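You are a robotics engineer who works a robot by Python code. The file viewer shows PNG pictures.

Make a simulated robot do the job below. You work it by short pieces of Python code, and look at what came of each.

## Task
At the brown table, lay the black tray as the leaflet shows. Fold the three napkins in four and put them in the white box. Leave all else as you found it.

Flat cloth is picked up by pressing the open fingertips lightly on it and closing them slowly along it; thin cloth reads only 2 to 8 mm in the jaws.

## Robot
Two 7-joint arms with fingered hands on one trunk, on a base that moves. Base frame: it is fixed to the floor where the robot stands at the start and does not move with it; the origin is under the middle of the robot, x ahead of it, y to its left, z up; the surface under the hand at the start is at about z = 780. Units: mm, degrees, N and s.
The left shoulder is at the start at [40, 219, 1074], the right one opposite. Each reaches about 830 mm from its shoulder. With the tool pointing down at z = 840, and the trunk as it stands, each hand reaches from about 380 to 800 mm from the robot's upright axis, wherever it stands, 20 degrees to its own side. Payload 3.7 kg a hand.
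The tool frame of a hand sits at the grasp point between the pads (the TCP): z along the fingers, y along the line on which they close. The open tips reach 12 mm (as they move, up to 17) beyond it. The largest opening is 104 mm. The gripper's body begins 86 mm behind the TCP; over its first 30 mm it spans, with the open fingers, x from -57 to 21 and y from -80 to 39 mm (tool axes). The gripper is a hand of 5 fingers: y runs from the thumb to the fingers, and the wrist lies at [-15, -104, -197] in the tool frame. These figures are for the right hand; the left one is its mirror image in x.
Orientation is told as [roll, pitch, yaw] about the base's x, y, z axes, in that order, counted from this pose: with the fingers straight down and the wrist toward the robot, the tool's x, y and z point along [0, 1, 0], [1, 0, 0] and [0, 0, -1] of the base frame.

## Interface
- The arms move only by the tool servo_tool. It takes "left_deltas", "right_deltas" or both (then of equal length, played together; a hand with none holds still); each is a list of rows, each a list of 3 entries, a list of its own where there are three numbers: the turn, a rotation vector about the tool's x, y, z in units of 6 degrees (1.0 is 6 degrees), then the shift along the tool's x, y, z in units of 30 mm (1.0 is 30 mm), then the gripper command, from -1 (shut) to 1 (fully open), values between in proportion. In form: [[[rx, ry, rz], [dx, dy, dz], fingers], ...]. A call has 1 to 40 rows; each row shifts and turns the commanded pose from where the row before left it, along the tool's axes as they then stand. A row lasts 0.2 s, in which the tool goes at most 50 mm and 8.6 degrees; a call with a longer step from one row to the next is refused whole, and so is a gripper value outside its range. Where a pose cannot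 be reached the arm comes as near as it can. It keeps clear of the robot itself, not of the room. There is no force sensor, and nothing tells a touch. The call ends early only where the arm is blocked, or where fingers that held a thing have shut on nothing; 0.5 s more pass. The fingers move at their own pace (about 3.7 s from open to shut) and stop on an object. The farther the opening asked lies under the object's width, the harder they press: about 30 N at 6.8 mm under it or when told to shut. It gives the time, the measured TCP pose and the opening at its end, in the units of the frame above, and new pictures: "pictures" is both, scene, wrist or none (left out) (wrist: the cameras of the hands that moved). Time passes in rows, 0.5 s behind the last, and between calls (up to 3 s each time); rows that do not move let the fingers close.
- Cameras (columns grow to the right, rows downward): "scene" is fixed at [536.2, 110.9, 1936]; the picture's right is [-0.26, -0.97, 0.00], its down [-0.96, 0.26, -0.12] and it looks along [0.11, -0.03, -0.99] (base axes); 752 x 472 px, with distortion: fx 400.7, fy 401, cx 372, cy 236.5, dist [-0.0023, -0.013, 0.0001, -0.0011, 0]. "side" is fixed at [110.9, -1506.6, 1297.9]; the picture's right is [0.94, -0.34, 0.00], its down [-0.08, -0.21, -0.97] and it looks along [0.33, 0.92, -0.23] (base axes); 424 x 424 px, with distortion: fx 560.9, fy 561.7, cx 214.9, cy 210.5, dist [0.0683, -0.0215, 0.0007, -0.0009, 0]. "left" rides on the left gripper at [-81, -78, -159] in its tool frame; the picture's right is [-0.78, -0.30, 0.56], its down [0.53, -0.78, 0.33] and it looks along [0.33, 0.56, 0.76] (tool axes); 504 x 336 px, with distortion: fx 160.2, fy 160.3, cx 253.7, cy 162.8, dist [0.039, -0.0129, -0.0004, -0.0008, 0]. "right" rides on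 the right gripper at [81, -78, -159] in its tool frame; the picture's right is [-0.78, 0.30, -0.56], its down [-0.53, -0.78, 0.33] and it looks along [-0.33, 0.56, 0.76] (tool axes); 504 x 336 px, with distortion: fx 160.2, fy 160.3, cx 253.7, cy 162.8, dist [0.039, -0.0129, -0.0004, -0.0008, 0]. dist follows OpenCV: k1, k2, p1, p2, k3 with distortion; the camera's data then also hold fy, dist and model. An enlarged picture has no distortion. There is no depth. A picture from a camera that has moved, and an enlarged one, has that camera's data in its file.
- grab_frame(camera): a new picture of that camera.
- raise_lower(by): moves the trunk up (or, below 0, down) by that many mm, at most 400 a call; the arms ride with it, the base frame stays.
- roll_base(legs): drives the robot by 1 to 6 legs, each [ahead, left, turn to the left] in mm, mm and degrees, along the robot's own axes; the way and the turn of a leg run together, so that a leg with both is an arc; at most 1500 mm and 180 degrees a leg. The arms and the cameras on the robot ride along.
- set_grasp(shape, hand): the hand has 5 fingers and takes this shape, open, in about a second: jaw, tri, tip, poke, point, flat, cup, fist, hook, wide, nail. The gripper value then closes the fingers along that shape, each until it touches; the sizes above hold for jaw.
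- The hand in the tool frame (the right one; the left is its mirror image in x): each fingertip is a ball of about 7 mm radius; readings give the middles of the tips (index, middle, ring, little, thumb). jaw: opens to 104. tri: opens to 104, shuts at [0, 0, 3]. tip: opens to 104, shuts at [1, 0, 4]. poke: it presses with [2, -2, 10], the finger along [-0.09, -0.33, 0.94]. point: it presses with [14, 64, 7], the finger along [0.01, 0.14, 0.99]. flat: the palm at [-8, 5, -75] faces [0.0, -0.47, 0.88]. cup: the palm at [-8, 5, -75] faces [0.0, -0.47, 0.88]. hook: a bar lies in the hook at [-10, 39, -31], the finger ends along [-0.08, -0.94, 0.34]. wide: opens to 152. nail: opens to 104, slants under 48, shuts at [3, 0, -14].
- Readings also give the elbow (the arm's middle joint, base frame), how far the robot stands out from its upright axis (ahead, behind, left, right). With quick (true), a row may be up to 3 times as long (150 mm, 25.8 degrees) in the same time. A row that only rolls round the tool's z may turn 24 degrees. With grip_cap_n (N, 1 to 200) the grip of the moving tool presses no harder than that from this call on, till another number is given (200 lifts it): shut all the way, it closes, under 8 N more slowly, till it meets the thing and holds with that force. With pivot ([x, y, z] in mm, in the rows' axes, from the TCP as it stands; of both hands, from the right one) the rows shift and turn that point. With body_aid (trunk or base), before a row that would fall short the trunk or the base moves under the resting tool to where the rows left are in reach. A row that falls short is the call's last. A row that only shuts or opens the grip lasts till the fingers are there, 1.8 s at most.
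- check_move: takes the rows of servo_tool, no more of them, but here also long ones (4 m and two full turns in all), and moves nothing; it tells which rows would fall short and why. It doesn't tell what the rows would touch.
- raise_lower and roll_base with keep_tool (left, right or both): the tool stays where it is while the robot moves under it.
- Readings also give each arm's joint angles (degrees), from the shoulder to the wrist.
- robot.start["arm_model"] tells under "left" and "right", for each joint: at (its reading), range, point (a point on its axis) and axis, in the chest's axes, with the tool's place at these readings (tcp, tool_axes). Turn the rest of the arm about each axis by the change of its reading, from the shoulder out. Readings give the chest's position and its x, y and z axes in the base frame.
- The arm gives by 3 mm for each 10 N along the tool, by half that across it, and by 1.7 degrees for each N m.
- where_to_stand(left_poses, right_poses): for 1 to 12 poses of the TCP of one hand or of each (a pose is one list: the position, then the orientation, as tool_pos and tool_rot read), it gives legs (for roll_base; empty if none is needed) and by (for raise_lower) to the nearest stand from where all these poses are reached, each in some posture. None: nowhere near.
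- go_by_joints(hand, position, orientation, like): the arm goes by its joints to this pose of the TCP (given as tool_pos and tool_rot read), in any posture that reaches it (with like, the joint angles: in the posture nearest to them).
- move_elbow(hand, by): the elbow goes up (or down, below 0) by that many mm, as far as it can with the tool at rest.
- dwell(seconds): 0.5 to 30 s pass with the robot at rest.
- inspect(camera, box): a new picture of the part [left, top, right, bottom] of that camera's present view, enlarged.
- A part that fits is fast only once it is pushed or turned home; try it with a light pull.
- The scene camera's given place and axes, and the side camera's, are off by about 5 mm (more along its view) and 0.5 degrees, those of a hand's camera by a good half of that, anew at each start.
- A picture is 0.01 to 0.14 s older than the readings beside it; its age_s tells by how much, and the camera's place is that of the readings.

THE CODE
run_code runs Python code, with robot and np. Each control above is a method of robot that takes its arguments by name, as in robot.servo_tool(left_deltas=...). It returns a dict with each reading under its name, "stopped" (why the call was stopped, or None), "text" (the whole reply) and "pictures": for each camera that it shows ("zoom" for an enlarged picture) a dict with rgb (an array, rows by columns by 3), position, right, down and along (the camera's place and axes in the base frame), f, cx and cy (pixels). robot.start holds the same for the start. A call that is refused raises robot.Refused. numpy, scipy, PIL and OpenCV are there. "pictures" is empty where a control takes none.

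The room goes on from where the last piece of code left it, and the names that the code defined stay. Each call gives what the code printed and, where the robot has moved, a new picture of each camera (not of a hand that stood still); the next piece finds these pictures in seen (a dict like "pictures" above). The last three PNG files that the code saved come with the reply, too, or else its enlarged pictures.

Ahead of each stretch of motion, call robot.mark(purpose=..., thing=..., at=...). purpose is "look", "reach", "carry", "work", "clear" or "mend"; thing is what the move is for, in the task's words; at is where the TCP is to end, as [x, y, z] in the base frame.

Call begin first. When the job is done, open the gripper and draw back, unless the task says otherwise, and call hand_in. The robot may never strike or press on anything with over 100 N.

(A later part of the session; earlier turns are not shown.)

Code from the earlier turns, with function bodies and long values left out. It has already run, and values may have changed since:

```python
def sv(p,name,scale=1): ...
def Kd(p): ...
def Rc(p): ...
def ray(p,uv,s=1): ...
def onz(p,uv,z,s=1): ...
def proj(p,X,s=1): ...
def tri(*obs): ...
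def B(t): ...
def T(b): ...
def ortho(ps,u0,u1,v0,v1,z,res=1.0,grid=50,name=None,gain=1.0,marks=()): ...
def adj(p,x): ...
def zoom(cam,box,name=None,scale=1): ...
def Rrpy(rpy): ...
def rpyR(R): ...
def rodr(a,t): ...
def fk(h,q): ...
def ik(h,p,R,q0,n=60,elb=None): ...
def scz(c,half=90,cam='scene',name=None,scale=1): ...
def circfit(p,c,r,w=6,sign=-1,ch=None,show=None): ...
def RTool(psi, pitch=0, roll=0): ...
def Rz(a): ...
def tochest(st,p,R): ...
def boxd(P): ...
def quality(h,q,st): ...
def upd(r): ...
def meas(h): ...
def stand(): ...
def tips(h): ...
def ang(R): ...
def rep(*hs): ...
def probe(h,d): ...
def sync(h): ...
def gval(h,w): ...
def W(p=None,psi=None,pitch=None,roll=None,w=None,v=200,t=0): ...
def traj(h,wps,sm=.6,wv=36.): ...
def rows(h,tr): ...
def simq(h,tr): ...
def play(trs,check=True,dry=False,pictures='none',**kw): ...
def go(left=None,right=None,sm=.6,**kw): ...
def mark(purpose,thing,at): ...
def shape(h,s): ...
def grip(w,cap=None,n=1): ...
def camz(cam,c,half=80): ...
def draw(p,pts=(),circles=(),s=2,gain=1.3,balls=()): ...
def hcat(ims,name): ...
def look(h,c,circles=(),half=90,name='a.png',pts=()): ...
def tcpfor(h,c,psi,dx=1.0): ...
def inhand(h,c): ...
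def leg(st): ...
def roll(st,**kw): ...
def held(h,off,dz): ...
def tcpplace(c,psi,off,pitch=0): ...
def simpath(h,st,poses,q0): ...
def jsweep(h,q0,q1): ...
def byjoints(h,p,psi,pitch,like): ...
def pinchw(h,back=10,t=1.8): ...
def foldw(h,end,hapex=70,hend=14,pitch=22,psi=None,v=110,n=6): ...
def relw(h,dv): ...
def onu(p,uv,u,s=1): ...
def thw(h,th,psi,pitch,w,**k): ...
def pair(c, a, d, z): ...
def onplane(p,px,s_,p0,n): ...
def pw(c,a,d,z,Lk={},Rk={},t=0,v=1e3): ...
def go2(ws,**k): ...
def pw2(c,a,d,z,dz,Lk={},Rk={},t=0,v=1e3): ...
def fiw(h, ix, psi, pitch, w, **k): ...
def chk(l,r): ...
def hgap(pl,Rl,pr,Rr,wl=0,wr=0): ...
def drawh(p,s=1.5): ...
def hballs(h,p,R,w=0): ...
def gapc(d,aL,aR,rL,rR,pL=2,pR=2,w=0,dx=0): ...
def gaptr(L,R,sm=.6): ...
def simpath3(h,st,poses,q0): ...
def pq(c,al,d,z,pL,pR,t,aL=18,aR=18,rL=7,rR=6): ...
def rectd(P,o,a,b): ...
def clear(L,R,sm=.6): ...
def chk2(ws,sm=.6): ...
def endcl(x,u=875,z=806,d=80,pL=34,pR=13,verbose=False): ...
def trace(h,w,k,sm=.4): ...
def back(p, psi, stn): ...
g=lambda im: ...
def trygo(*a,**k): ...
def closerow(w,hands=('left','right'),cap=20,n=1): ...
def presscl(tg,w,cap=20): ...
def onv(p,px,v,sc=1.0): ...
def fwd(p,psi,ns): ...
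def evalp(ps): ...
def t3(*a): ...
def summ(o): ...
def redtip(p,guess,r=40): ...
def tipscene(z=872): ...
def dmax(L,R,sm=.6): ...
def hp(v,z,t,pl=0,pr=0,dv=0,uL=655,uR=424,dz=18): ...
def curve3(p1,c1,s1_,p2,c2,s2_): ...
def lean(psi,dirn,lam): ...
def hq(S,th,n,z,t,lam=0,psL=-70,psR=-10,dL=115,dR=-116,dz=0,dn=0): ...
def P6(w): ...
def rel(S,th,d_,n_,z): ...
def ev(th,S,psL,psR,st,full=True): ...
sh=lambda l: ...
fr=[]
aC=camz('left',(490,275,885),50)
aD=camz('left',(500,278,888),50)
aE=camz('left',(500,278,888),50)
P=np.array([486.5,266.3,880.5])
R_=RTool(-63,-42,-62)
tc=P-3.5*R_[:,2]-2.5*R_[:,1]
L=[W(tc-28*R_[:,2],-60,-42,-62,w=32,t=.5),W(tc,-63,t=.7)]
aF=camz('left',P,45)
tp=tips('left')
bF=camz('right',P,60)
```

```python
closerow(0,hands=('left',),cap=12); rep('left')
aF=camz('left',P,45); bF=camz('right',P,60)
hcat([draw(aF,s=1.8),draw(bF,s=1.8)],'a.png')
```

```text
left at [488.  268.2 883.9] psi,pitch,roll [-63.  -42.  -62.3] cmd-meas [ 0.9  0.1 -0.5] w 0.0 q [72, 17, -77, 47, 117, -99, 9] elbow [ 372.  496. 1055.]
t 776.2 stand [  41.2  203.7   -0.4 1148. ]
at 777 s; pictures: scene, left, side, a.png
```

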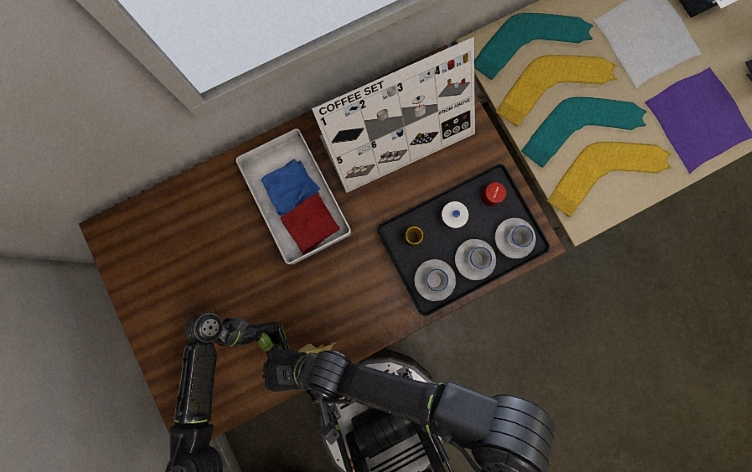

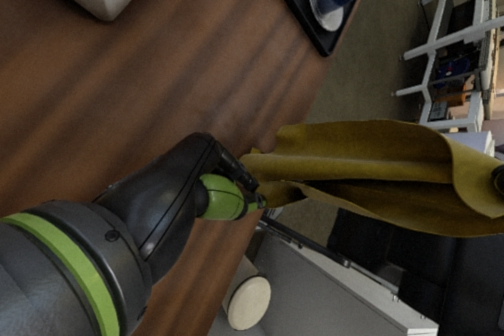

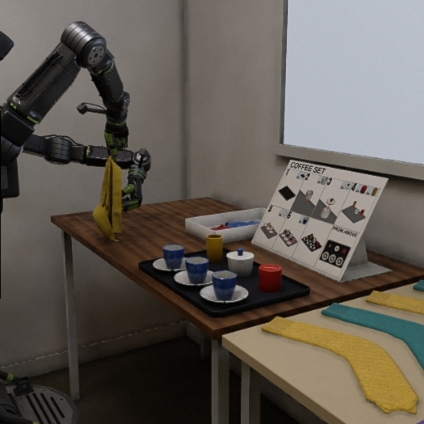

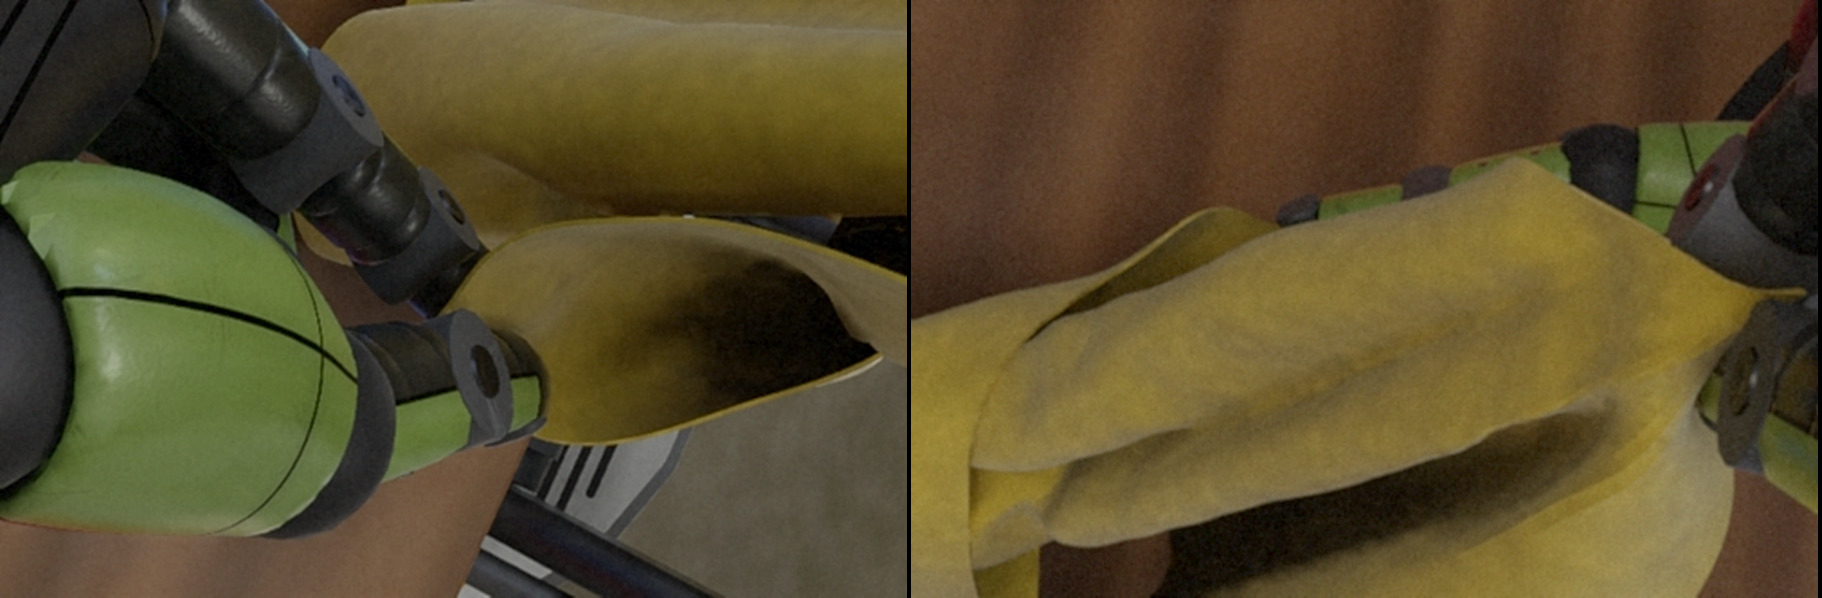

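```python
S_=(552,290); TH=55
wl,wr=hq(S_,TH,-125,1048,1.5,0,-55,80,dL=111,dR=-111)
L=[W((500,350,950),-60,-25,-35,t=1.1),W((575,392,1048),-55,0,0,t=1.3),wl]
R=[W((490,200,1050),75,0,0,t=1.1),W((540,172,1048),80,0,0,t=1.3),wr]
print(gaptr(L,R),clear(L,R),dmax(L,R)); go(left=L,right=R,dry=True)
mark('work','yellow napkin',wl['p'])
trygo(left=L,right=R); rep()
c=(654,218,930)
s=scz(c,190,'side'); a=camz('left',c,190); b=camz('right',c,190); sc=scz(c,170)
hcat([draw(s,s=1.7),draw(sc,s=1.3)],'a.png'); hcat([draw(a,s=1.8),draw(b,s=1.8)],'b.png')
```

```text
('gap', 60.6, (0, 43), 'row', 2, 'of', 23) {} [163, 161, 160, 160, 164, 170, 176, 181, 185, 190, 197, 205, 213, 218, 219, 218, 217, 217, 217, 219, 220, 222, 222]
left 23 rows; sim (array([ 93.,  13., -67.,  33.,  93., -75., -37.]), array([  16.4,  123.1, 1055.9]), np.float64(0.3))
right 23 rows; sim (array([ 123.,   21., -133.,   71.,  -17.,   54.,  118.]), array([   9.3,   99.6, 1301.3]), np.float64(0.3))
every row is in reach
left 
left at [ 716.4  302.5 1050. ] psi,pitch,roll [-55.4   0.2  -0.6] cmd-meas [ 1.6  6.7 -2. ] w 0.0 q [93, 12, -64, 32, 91, -76, -37] elbow [ 391.  469. 1175.]
right at [ 592.3  128.7 1049. ] psi,pitch,roll [79.6  0.3  0.1] cmd-meas [-1.6 -1.4 -1. ] w 0.0 q [121, 24, -127, 71, -25, 55, 123] elbow [ 337. -130. 1291.]
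t 781.9 stand [  41.2  203.7   -0.4 1148.8]
at 783 s; pictures: scene, right, left, side, a.png, b.png
```

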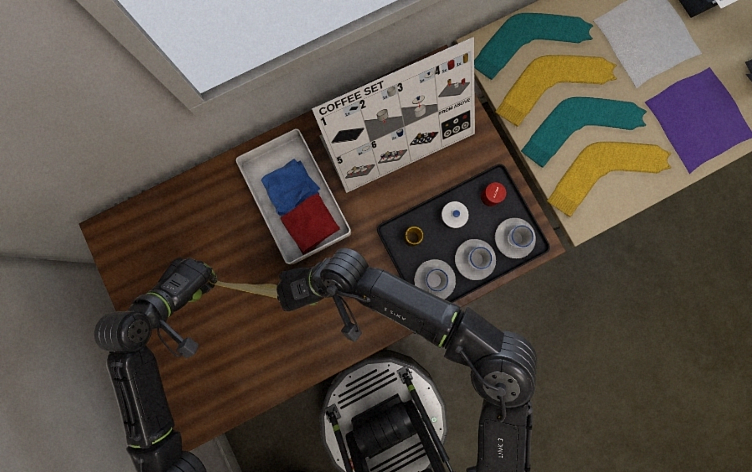

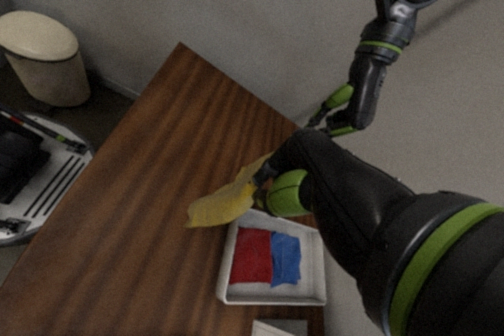

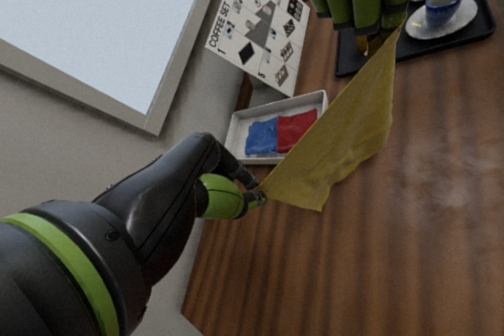

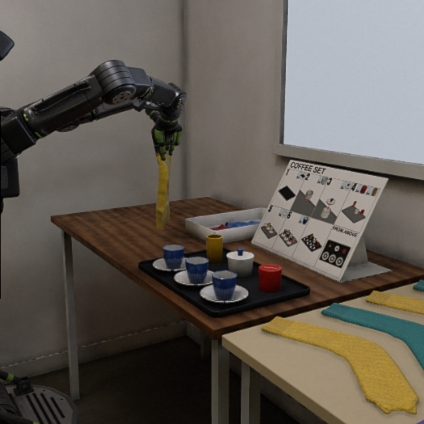

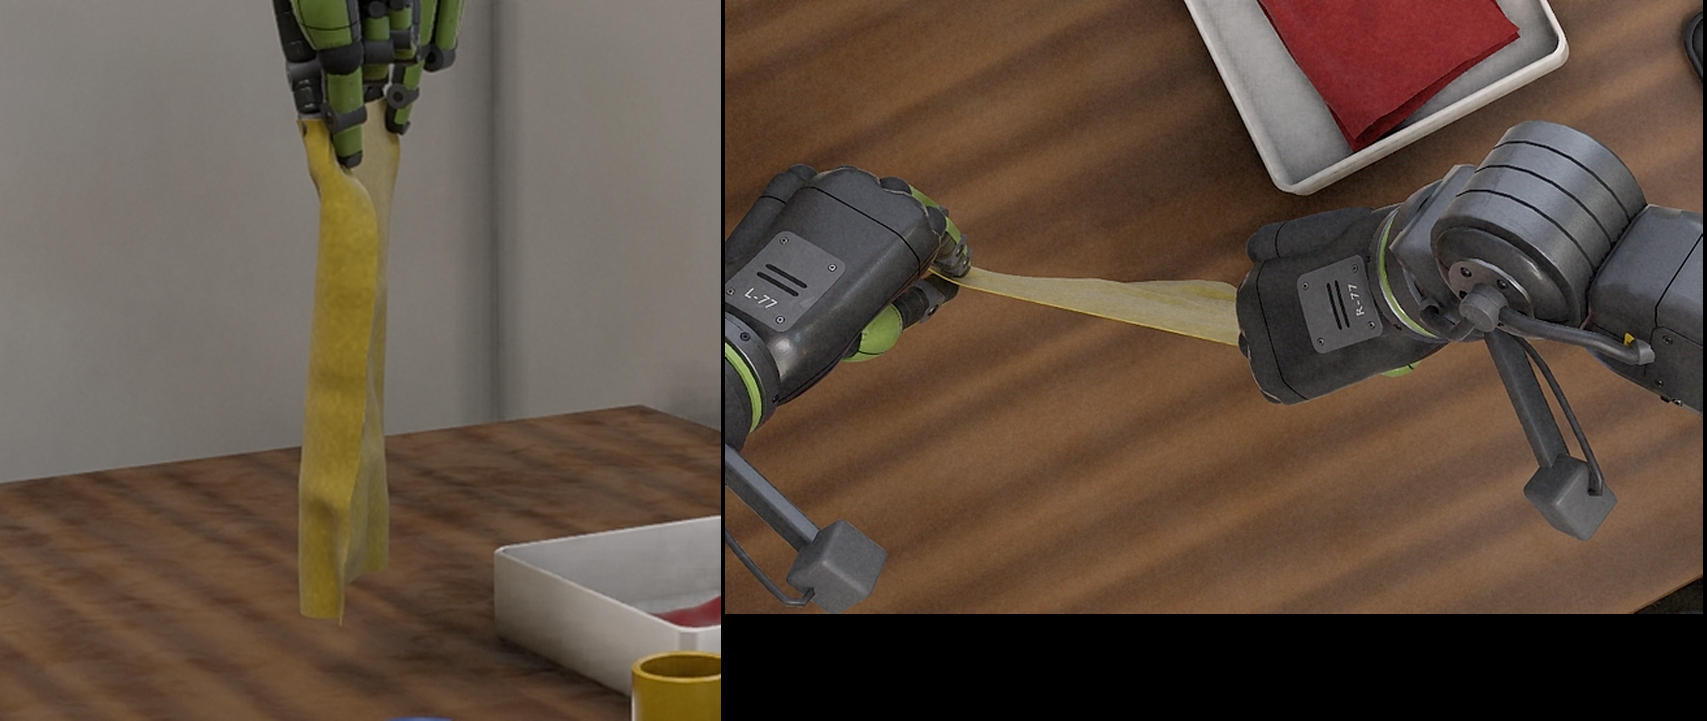

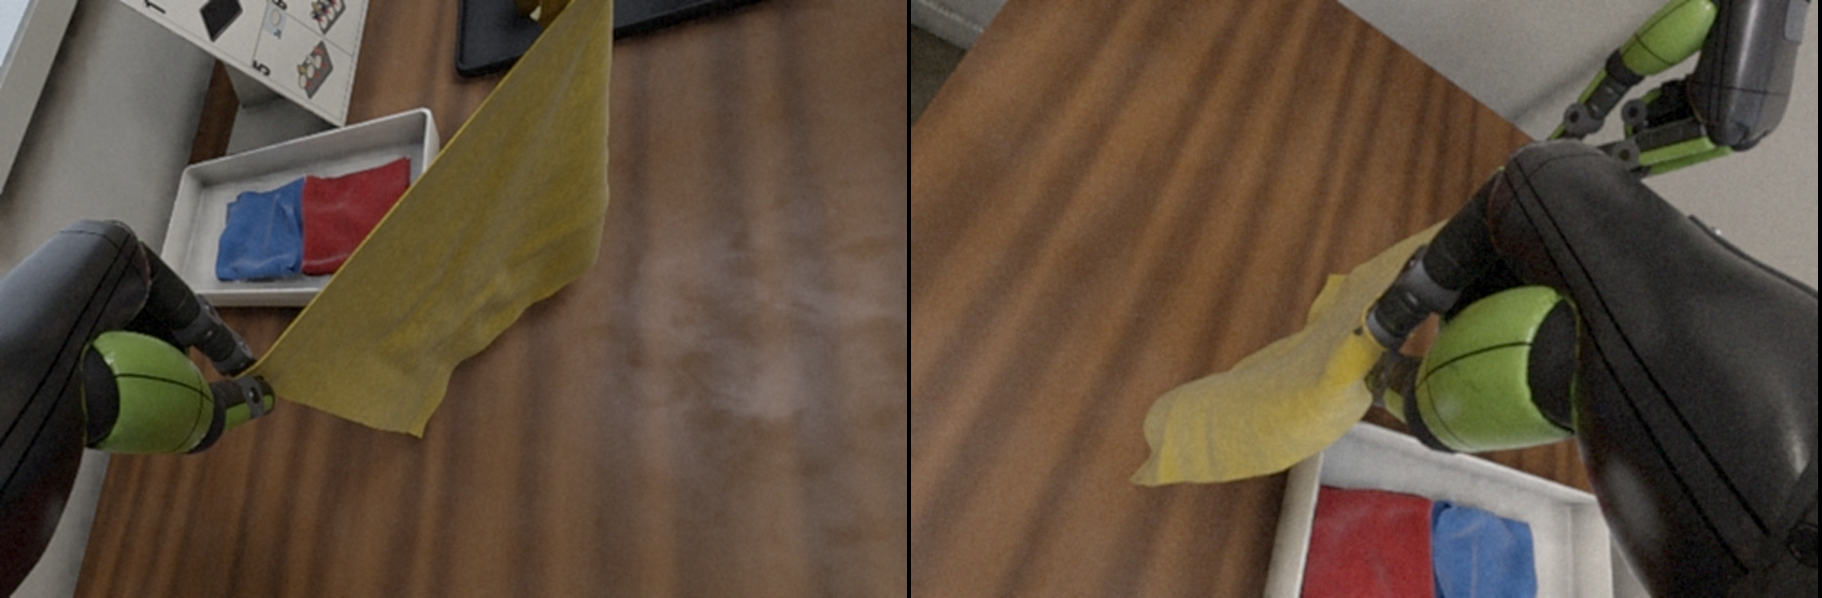

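```python
rep()
s1=scz((600,135,830),70,'side'); s2=scz((640,200,1045),60,'side'); b1=camz('right',(590,130,950),75); a1=camz('left',(600,140,950),150); a2=camz('left',(716,302,1045),45); b2=camz('right',(592,129,1052),40)
hcat([draw(s1,s=1.4),draw(s2,s=1.4),draw(b2,s=1.3)],'a.png'); hcat([draw(b1,s=1.2),draw(a1,s=1.2),draw(a2,s=1.2)],'b.png')
print('BL',t3((a,(424,436),1.8),(b,(1330-911,275),1.8)))
print('A',t3((s,(341,625),1.7),(b,(1131-911,484),1.8)))
```

```text
left at [ 716.4  302.5 1050. ] psi,pitch,roll [-55.4   0.2  -0.6] cmd-meas [ 1.6  6.7 -2. ] w 0.0 q [93, 12, -64, 32, 91, -76, -37] elbow [ 391.  469. 1175.]
right at [ 592.3  128.7 1049. ] psi,pitch,roll [79.6  0.3  0.1] cmd-meas [-1.6 -1.4 -1. ] w 0.0 q [121, 24, -127, 71, -25, 55, 123] elbow [ 337. -130. 1291.]
t 781.9 stand [  41.2  203.7   -0.4 1148.8]
BL (array([691.9, 297.5, 798.8]), [4.2, 4.2])
A (array([576.6,  94.4, 824.8]), [1.6, 1.6])
at 784 s; pictures: a.png, b.png
```

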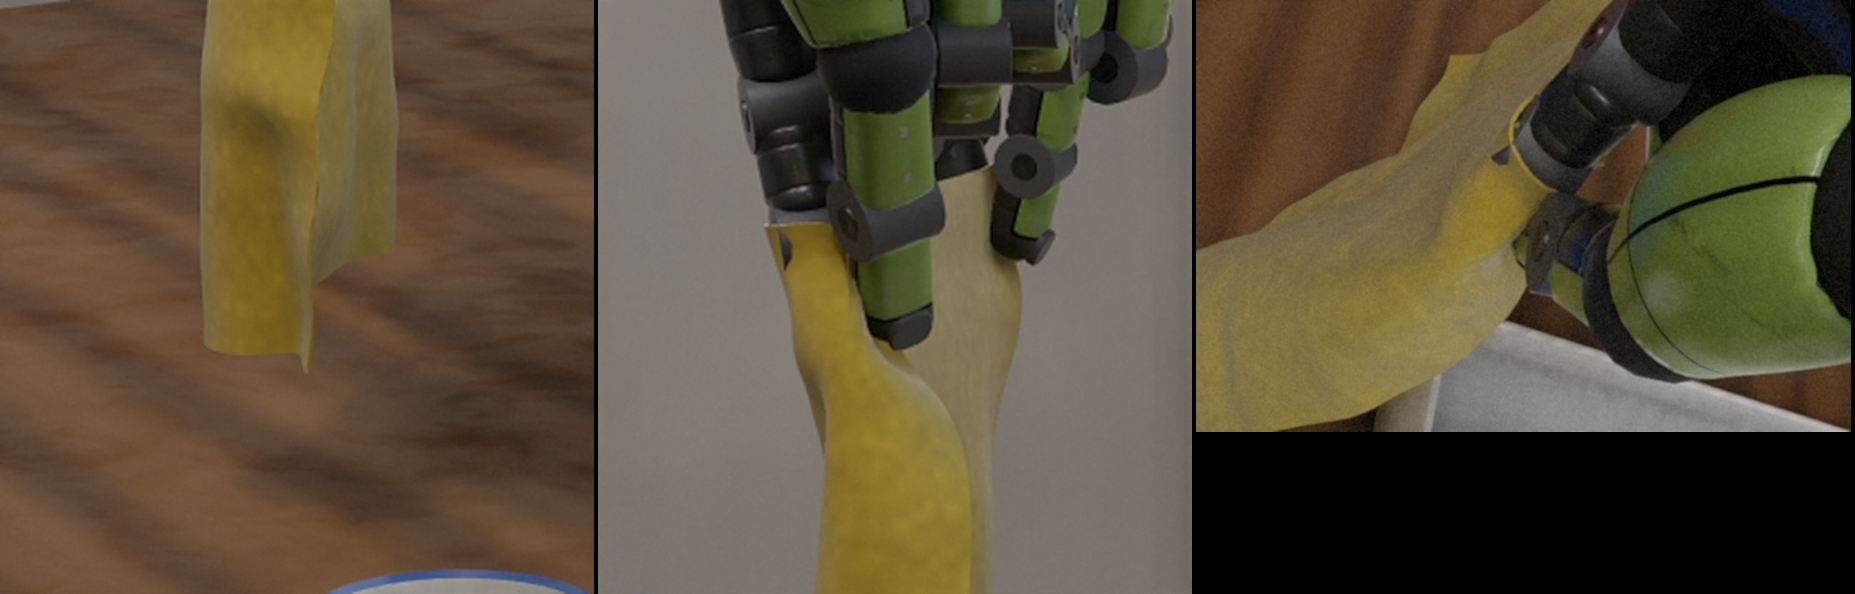

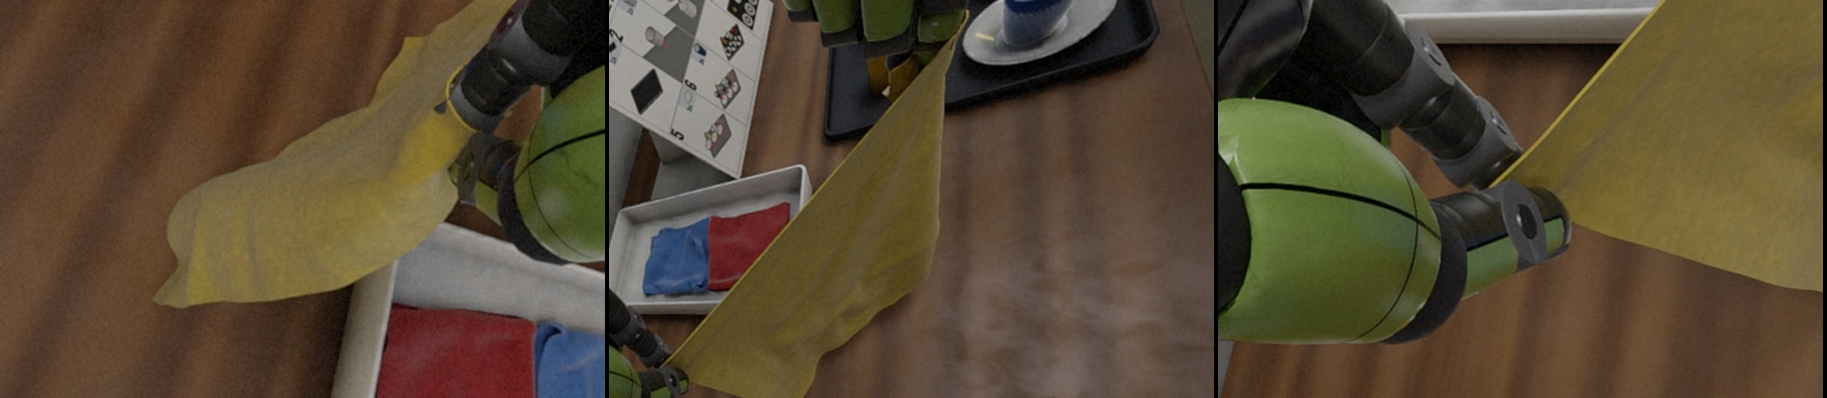

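```python
print('A',onv(s1,(305,372),97,1.4).round(1), t3((s1,(305,372),1.4),(b1,(154,298),1.2)))
print('bottom right roll',onv(s1,(215,347),130,1.4).round(1))
print('BL',onv(s1,(392,248),305,1.4).round(1), t3((s1,(392,248),1.4),(a,(424,436),1.8)), t3((s1,(392,248),1.4),(b1,(405,37),1.2)))
print('top R',onv(s2,(768-598,227),140,1.4).round(1),'thumb bottom',onv(s2,(900-598,348),122,1.4).round(1))
print('top L',onv(s2,(985-598,168),300,1.4).round(1),'L index bottom',onv(s2,(1020-598,263),297,1.4).round(1))
print('h bulge',onv(s2,(968-598,470),112,1.4).round(1))
print(tips('left').round(),tips('right').round())
```

```text
A [582.7  97.  822.8] (array([579. ,  96.2, 823. ]), [3.0, 3.0])
bottom right roll [576.  130.  822.2]
BL [712.1 305.  790.4] (array([701.4, 293.8, 793.1]), [4.5, 4.5]) (array([699.6, 299.2, 791.5]), [8.6, 8.6])
top R [ 583.   140.  1069.4] thumb bottom [ 601.9  122.  1046.6]
top L [ 712.3  300.  1056.2] L index bottom [ 718.8  297.  1035.6]
h bulge [ 611.   112.  1023.4]
[[ 719.  297. 1046.]
 [ 723.  310. 1109.]
 [ 735.  320. 1116.]
 [ 744.  329. 1120.]
 [ 713.  307. 1046.]] [[ 590.  129. 1047.]
 [ 600.  124. 1108.]
 [ 616.  119. 1114.]
 [ 628.  116. 1119.]
 [ 602.  127. 1049.]]
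at 784 s; pictures: none, as the robot has not moved
```

```python
K=dict(psL=-55,psR=78,dL=104,dR=-104,dz=24)
ws=[hq(S_,TH,-121,1018,.5,**K),hq(S_,TH,7,980,1.4,**K),hq(S_,TH,97,890,1.3,**K)]
L=[w[0] for w in ws]; R=[w[1] for w in ws]
print(dmax(L,R)); chk2(ws)
mark('work','yellow napkin',L[-1]['p'])
trygo(left=L,right=R); rep()
c=(*S_,790)
sc=scz(c,200); a=camz('left',c,200); b=camz('right',c,200); s=scz((*S_,830),170,'side')
hcat([draw(sc,s=1.3),draw(s,s=1.5)],'a.png'); hcat([draw(a,s=1.8),draw(b,s=1.8)],'b.png')
```

```text
[221, 218, 214, 211, 210, 209, 209, 209, 209, 209, 209, 209, 209, 209, 209, 209, 209, 209, 209]
('gap', 123.5, (13, 45), 'row', 5, 'of', 19) {}
left 19 rows; sim (array([ 65.,  61., -64., 101.,  91., -61., -20.]), array([  30.9,  123.1, 1085. ]), np.float64(0.2))
right 19 rows; sim (array([ 124.,    3., -142.,  112.,  -29.,    0.,  147.]), array([   5.2,   93.1, 1283.3]), np.float64(0.3))
every row is in reach
left 
left at [531.5 430.6 914.8] psi,pitch,roll [-55.1  -0.    0. ] cmd-meas [ 0.7  0.2 -0.8] w 0.0 q [67, 61, -66, 102, 91, -60, -19] elbow [ 240.  689. 1090.]
right at [413.  259.9 890.2] psi,pitch,roll [78.2  0.1  0. ] cmd-meas [-0.1  0.5 -0.2] w 0.0 q [124, 4, -142, 112, -27, 0, 145] elbow [ 347.  -25. 1315.]
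t 788.7 stand [  41.2  203.7   -0.4 1148.1]
at 790 s; pictures: scene, right, left, side, a.png, b.png
```

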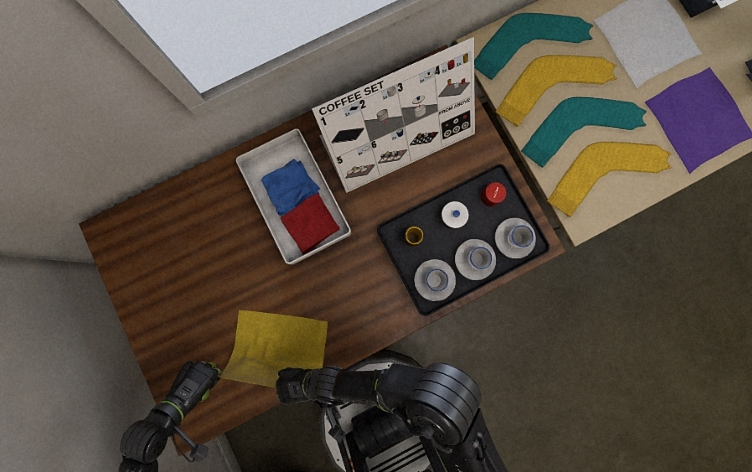

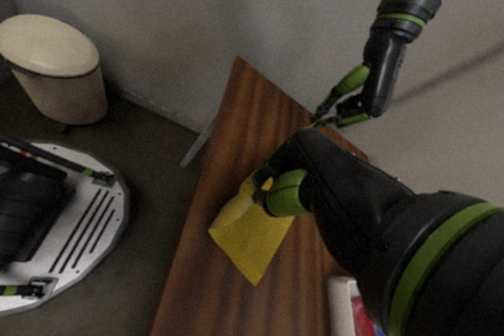

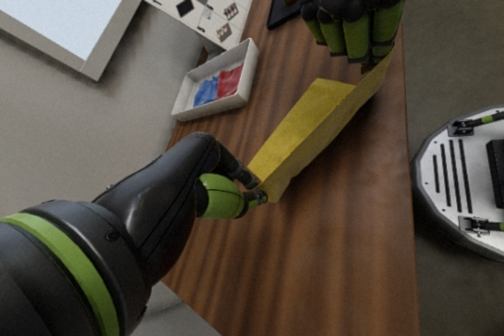

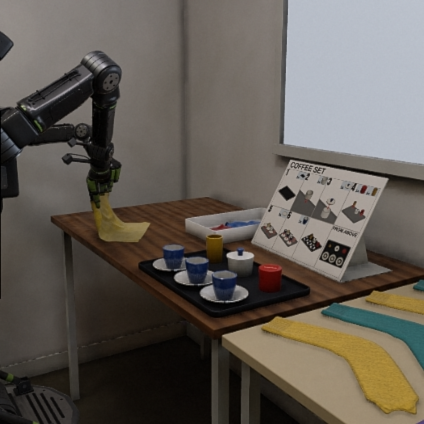

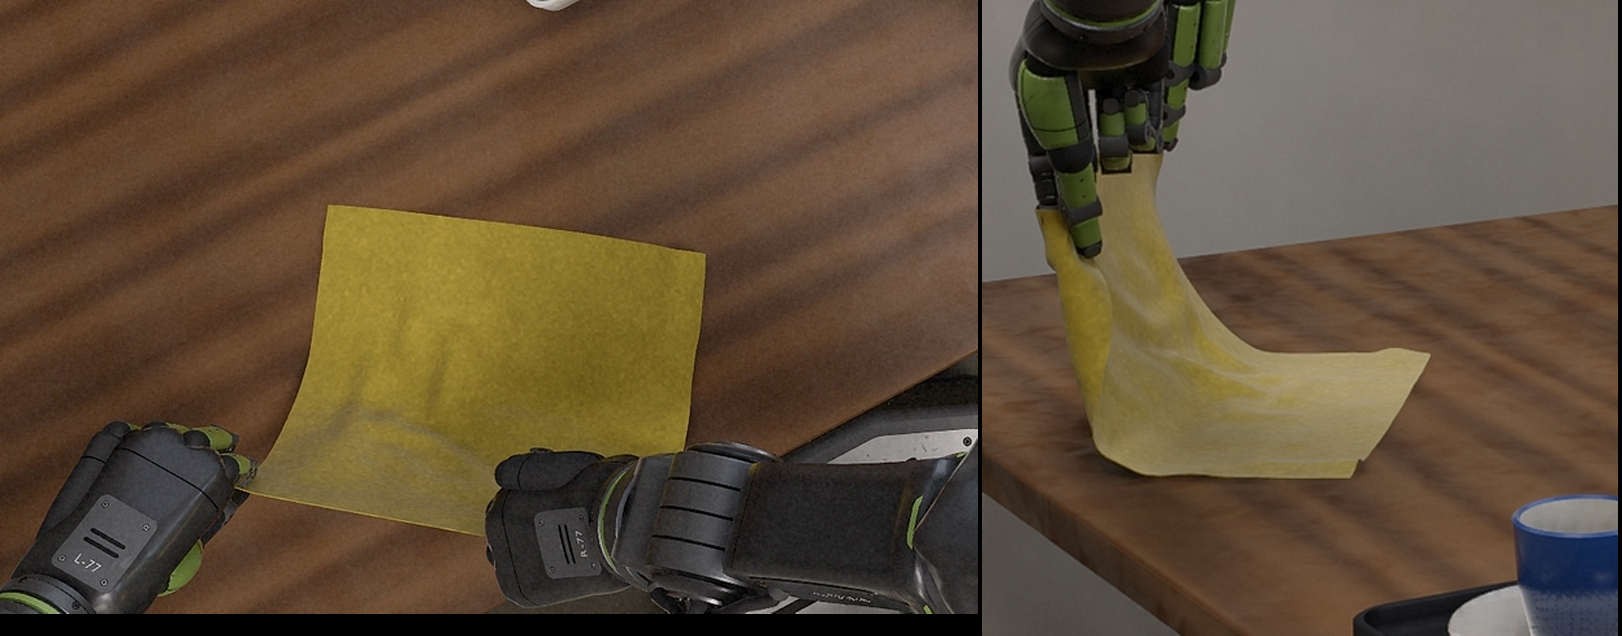

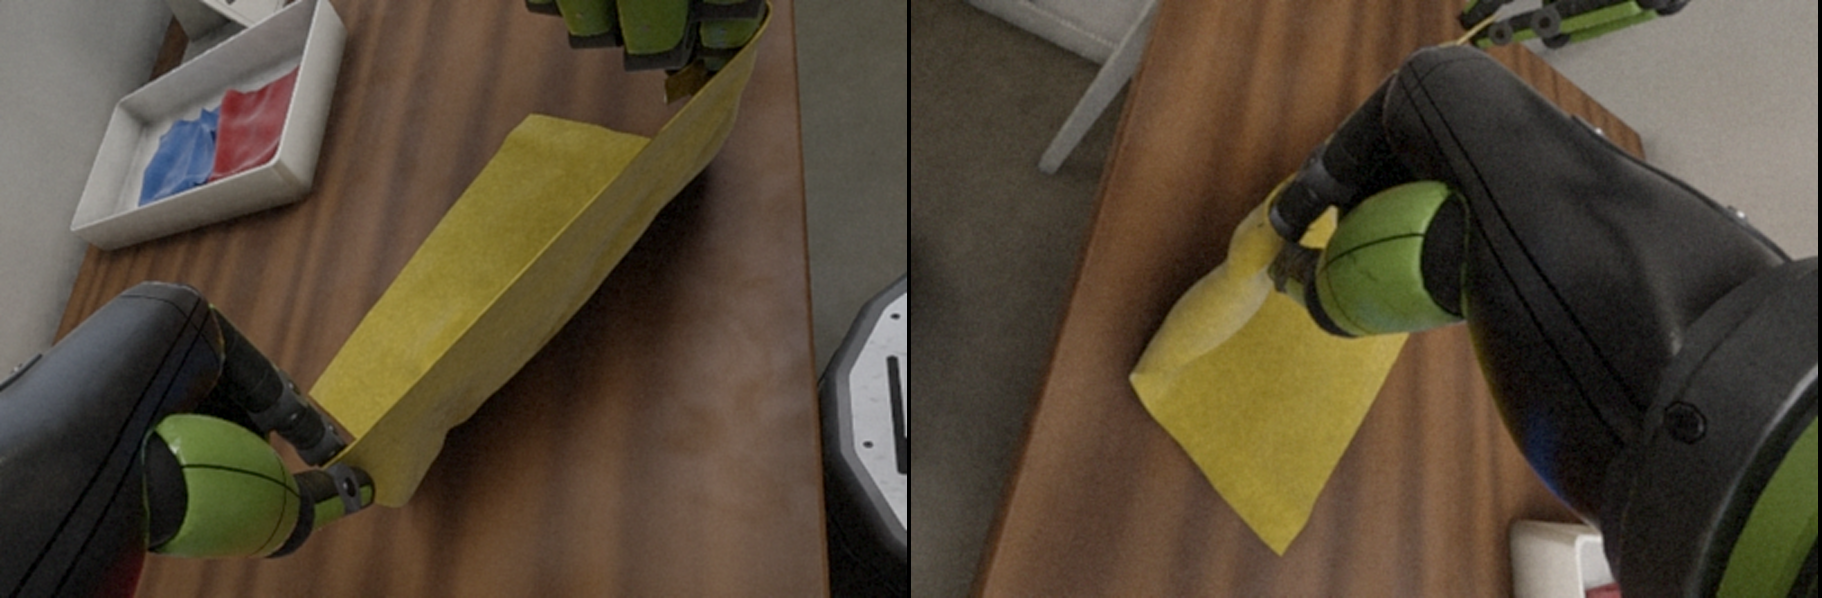

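```python
d_=np.array([np.cos(np.radians(TH)),np.sin(np.radians(TH))]); n_=np.array([-d_[1],d_[0]])
def dn(p): q=np.array(p)[:2]-S_; return np.round([q@d_,q@n_],1)
for nm,px in dict(BL=(329,205),A=(706,255),Lside=(314,330),Lside2=(300,395),Rside=(692,380),Rside2=(686,445),mid=(520,222)).items():
    p=T(onz(sc,px,782,1.3)); print(nm,p.round(1),dn(p))
p=T(onz(b,(1283-911,555),782,1.8)); print('A right cam',p.round(1),dn(p))
p=T(onz(b,(1130-911,378),790,1.8)); print('R side bend right cam',p.round(1),dn(p))
p=T(onz(a,(530,114),782,1.8)); print('A left cam',p.round(1),dn(p))
print('hands',dn(meas('left')[0]),dn(meas('right')[0]))
a2=camz('left',meas('left')[0],45); b2=camz('right',meas('right')[0],50); a3=camz('left',meas('right')[0],50); s2=scz(meas('right')[0],55,'side'); sc2=scz(meas('left')[0],50); b3=camz('right',meas('left')[0],50)
hcat([draw(a3,s=1.2),draw(b2,s=1.2),draw(s2,s=1.2)],'a.png'); hcat([draw(a2,s=1.2),draw(sc2,s=.85),draw(b3,s=1.2)],'b.png')
```

```text
BL [659.6 357.9 782. ] [117.4 -49.2]
A [515.9 150.7 782. ] [-134.8  -50.3]
Lside [590.9 400.8 782. ] [113.1  31.8]
Lside2 [557.4 426.5 782. ] [114.9  73.8]
Rside [448.3 194.8 782. ] [-137.5   30.4]
Rside2 [413.2 216.7 782. ] [-139.7   71.7]
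mid [591.6 250.4 782. ] [ -9.7 -55.1]
A right cam [510.7 152.2 782. ] [-136.6  -45.2]
R side bend right cam [406.5 219.  790. ] [-141.6   78.5]
A left cam [521.1 145.4 782. ] [-136.2  -57.7]
hands [103.4  97.4] [-104.4   96.6]
at 794 s; pictures: a.png, b.png
```

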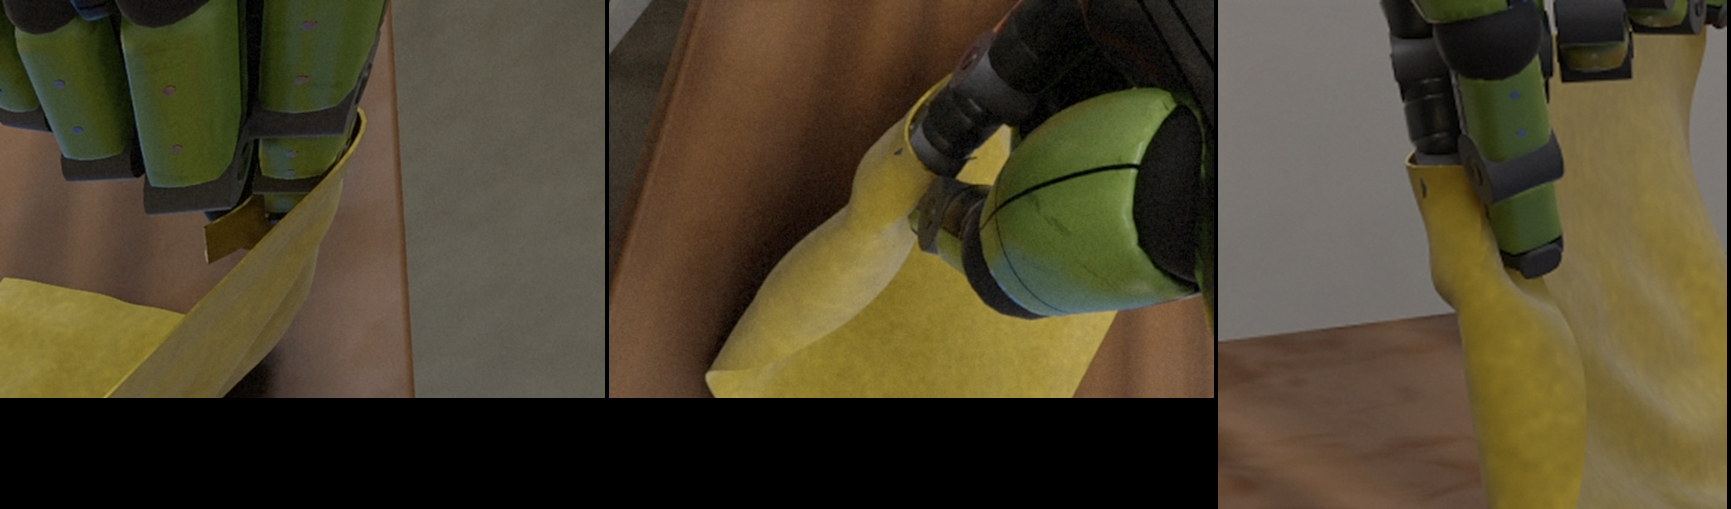

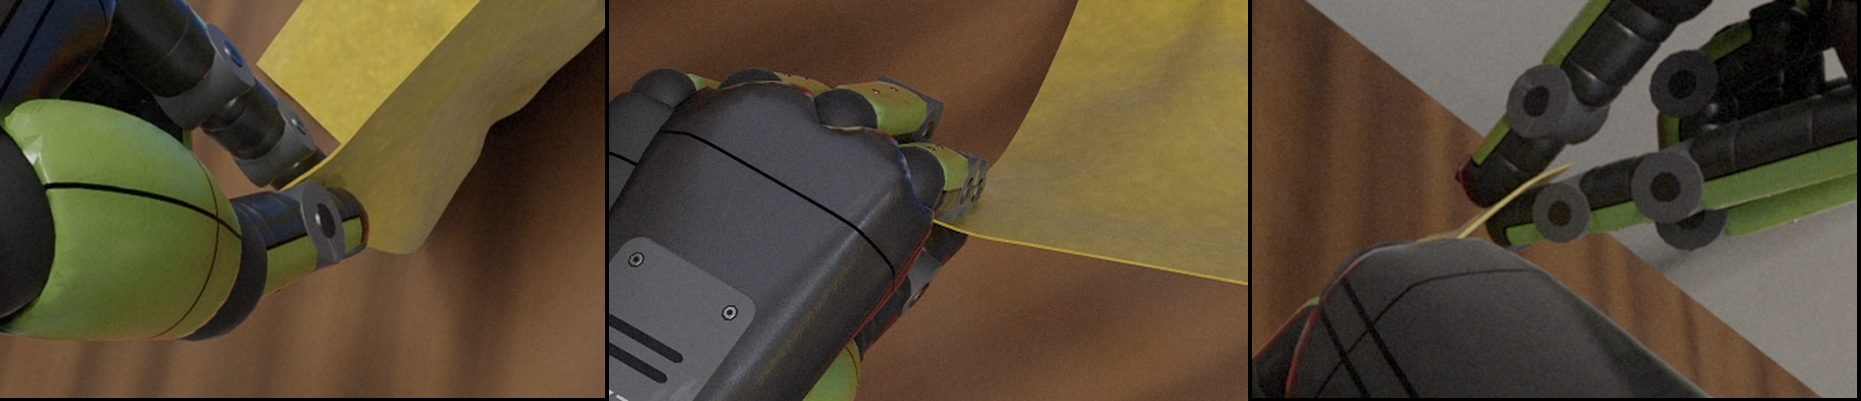

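```python
for px,z in (((258,490),921),((370,511),917),((485,533),913)): print(dn(T(onz(sc,px,z,1.3))))
def hy(nL,nR,zL,zR,t,lam,psR,dL=104,dR=-105,psL=-58,w=None):
    l=np.r_[np.array(S_)+dL*d_+nL*n_,zL]; r=np.r_[np.array(S_)+dR*d_+nR*n_,zR]
    return W(l,psL,*lean(psL,TH+90,lam),t=t,w=w),W(r,psR,*lean(psR,TH+90,lam),t=t,w=w)
ws=[hy(82,80,900,877,.4,2,78),hy(32,26,880,862,.8,10,74),hy(-8,-18,840,827,.8,18,64,dR=-106),hy(-19,-31,820,809,.5,22,58,dR=-107)]
L=[w[0] for w in ws]; R=[w[1] for w in ws]
print(dmax(L,R)); chk2(ws)
mark('work','yellow napkin',L[-1]['p'])
trygo(left=L,right=R); rep()
c=(*S_,790)
sc=scz(c,150); a=camz('left',c,170); b=camz('right',c,170); s=scz((*S_,800),140,'side')
hcat([draw(sc,s=1.3),draw(s,s=1.5)],'a.png'); hcat([draw(a,s=1.8),draw(b,s=1.8)],'b.png')
```

```text
[ 86.1 100. ]
[ 21.9 104. ]
[-44.5 108.3]
[209, 210, 210, 210, 210, 210, 210, 210, 210, 210, 210, 211, 211, 211, 212, 212]
('gap', 123.5, (13, 45), 'row', 0, 'of', 16) {}
left 16 rows; sim (array([ 74.,  21., -76.,  46.,  89., -75., -33.]), array([  39.9,  131.9, 1068.6]), np.float64(0.2))
right 16 rows; sim (array([  94.,   23., -129.,   82.,  -23.,   25.,  136.]), array([   5.3,   94.2, 1155.1]), np.float64(0.3))
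every row is in reach
left 
left at [625.5 363.7 820.1] psi,pitch,roll [-58.  -20.4  -8.8] cmd-meas [ 1.7  0.6 -0.1] w 0.0 q [74, 21, -76, 46, 89, -75, -32] elbow [ 371.  516. 1070.]
right at [515.5 183.7 809.4] psi,pitch,roll [58.   1.2 21.8] cmd-meas [ 0.6  0.9 -0.4] w 0.0 q [94, 24, -129, 82, -24, 25, 137] elbow [ 371. -134. 1157.]
t 800.9 stand [  41.2  203.7   -0.4 1148.7]
at 801 s; pictures: scene, right, left, side, a.png, b.png
```

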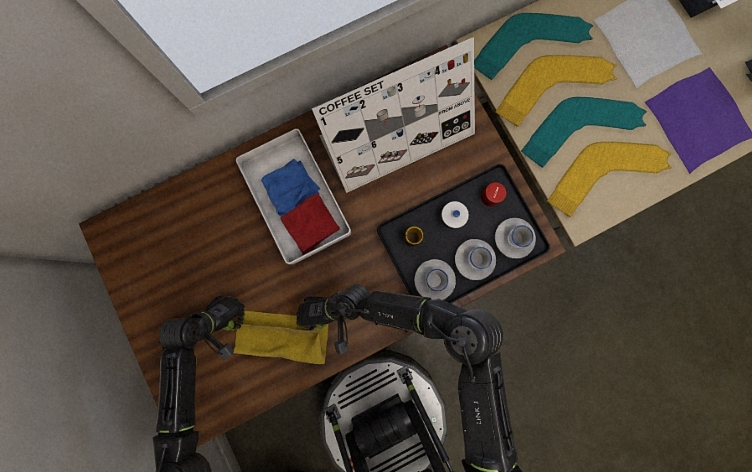

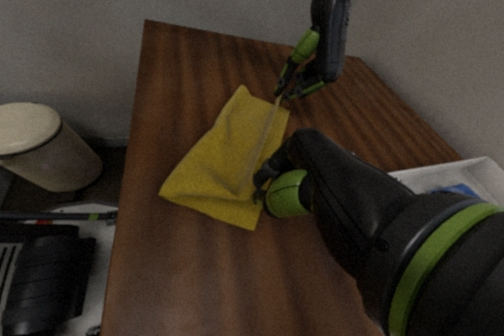

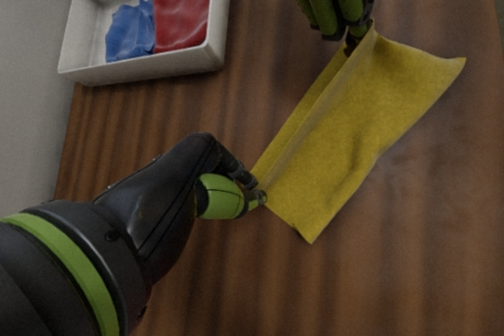

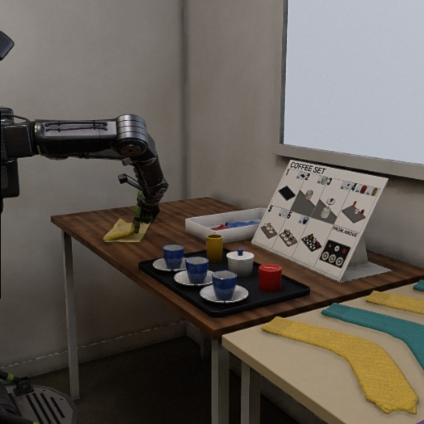

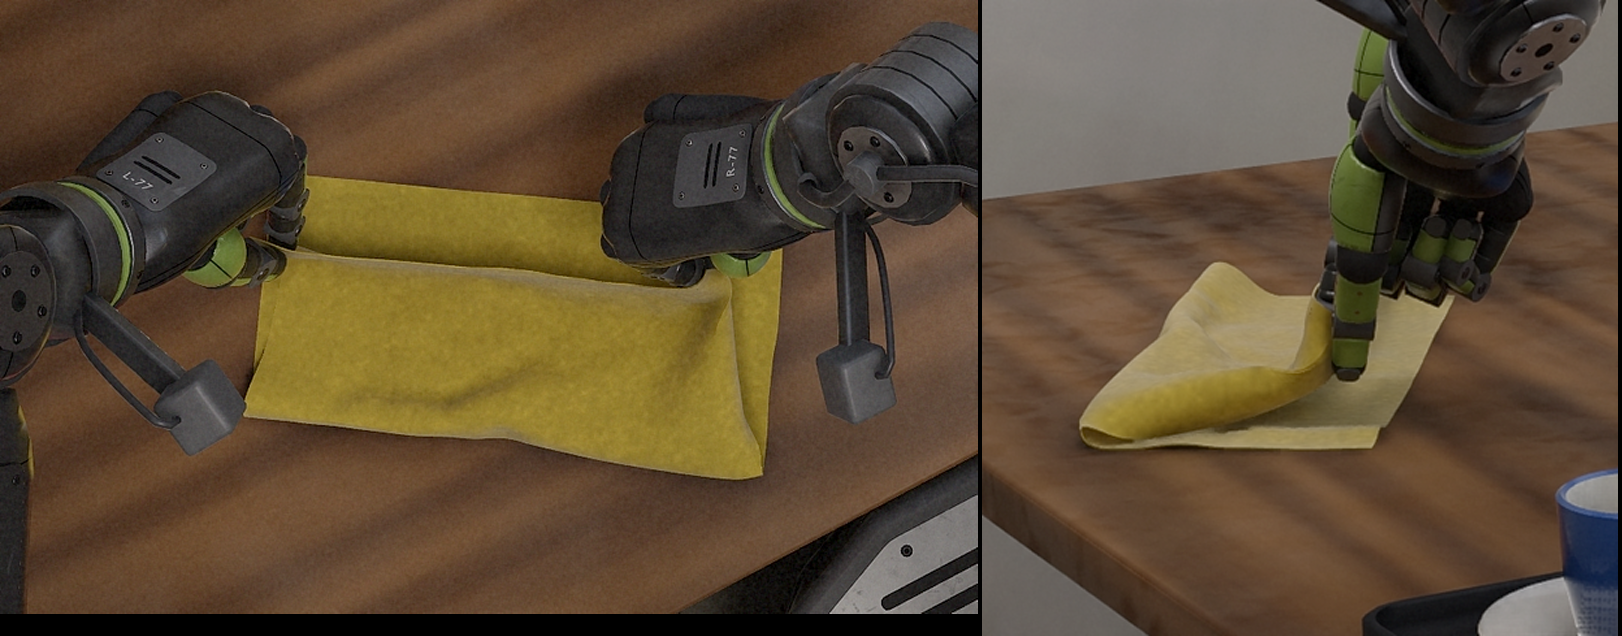

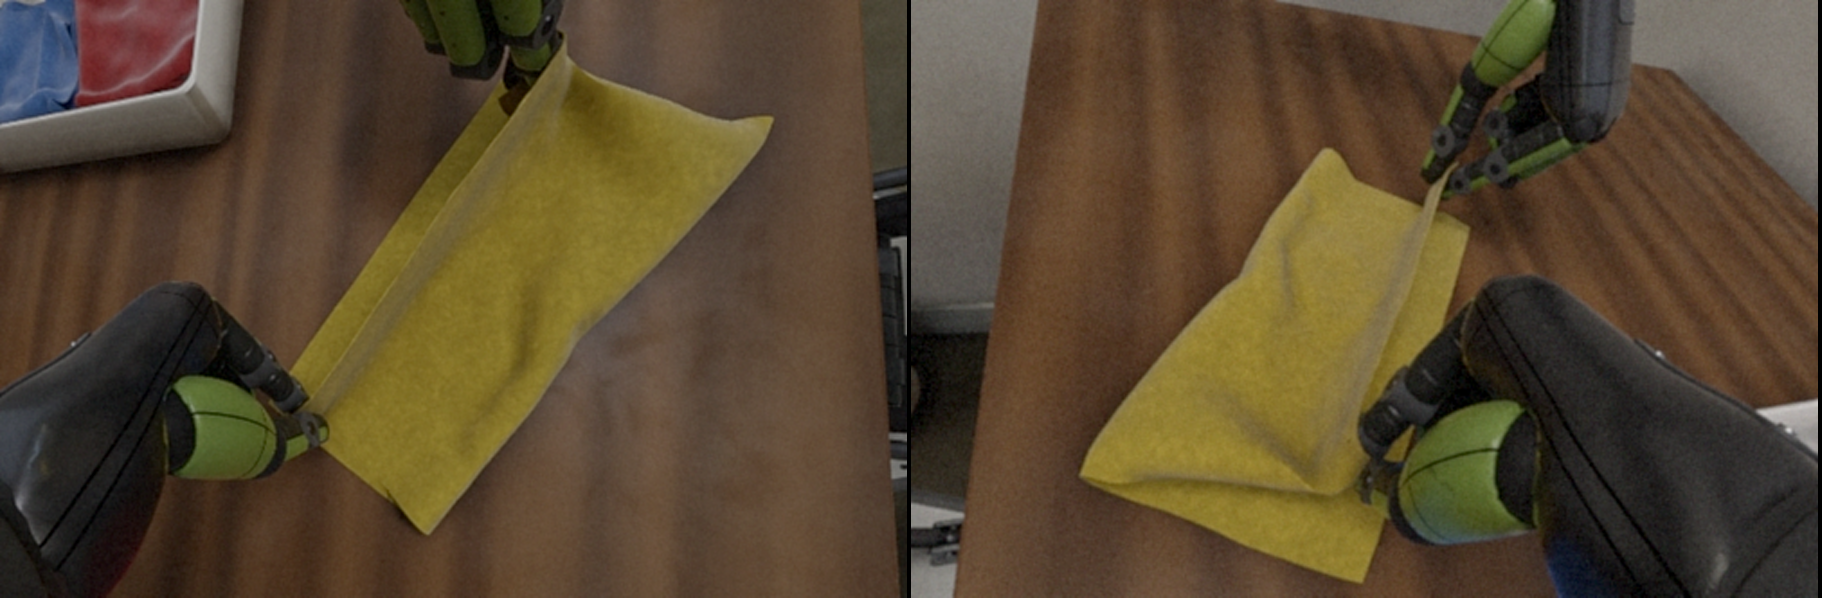

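```python
for nm,px,z in (('foldL',(246,416),790),('fold',(380,432),788),('foldM',(500,438),788),('fold',(620,460),788),('foldR',(762,477),788),('lowL',(310,176),782),('lowM',(500,196),782),('lowR',(598,203),782),('topL',(300,250),822),('topM',(500,267),822),('topR',(680,287),826),('curl',(730,300),810),('curl2',(745,410),800),('Rside',(778,300),782),('Lside up',(275,300),792)):
    print(nm,dn(T(onz(sc,px,z,1.3))))
print('top edge',[(dn(x[0]),x[0][2],x[1]) for x in curve3(sc,[(320,254),(420,261),(520,269),(620,283)],1.3,a,[(315,398),(400,272),(470,175),(540,80),(563,35)],1.8)])
s2=scz((500,200,800),60,'side'); b2=camz('right',(490,190,795),60); hcat([draw(s2,s=1.6),draw(b2,s=2)],'a.png')
```

```text
foldL [108.7  67.4]
fold [43.3 66.6]
foldM [-15.1  61.6]
fold [-74.7  64.2]
foldR [-144.4   62.9]
lowL [100.  -49.4]
lowM [  4.9 -52.3]
lowR [-43.8 -55.4]
topL [ 86.8 -18.5]
topM [ -9.1 -23.4]
topR [-96.1 -26.1]
curl [-118.8  -21.2]
curl2 [-132.6   30.6]
Rside [-139.2  -20.7]
Lside up [103.7  10.7]
top edge [(array([ 74.2, -19.2]), 831.9, 0.0), (array([ 26.4, -22.8]), 833.9, 0.2), (array([-21.1, -25.5]), 834.6, 0.2), (array([-70.1, -26.3]), 841.9, 0.1)]
at 801 s; pictures: a.png
```

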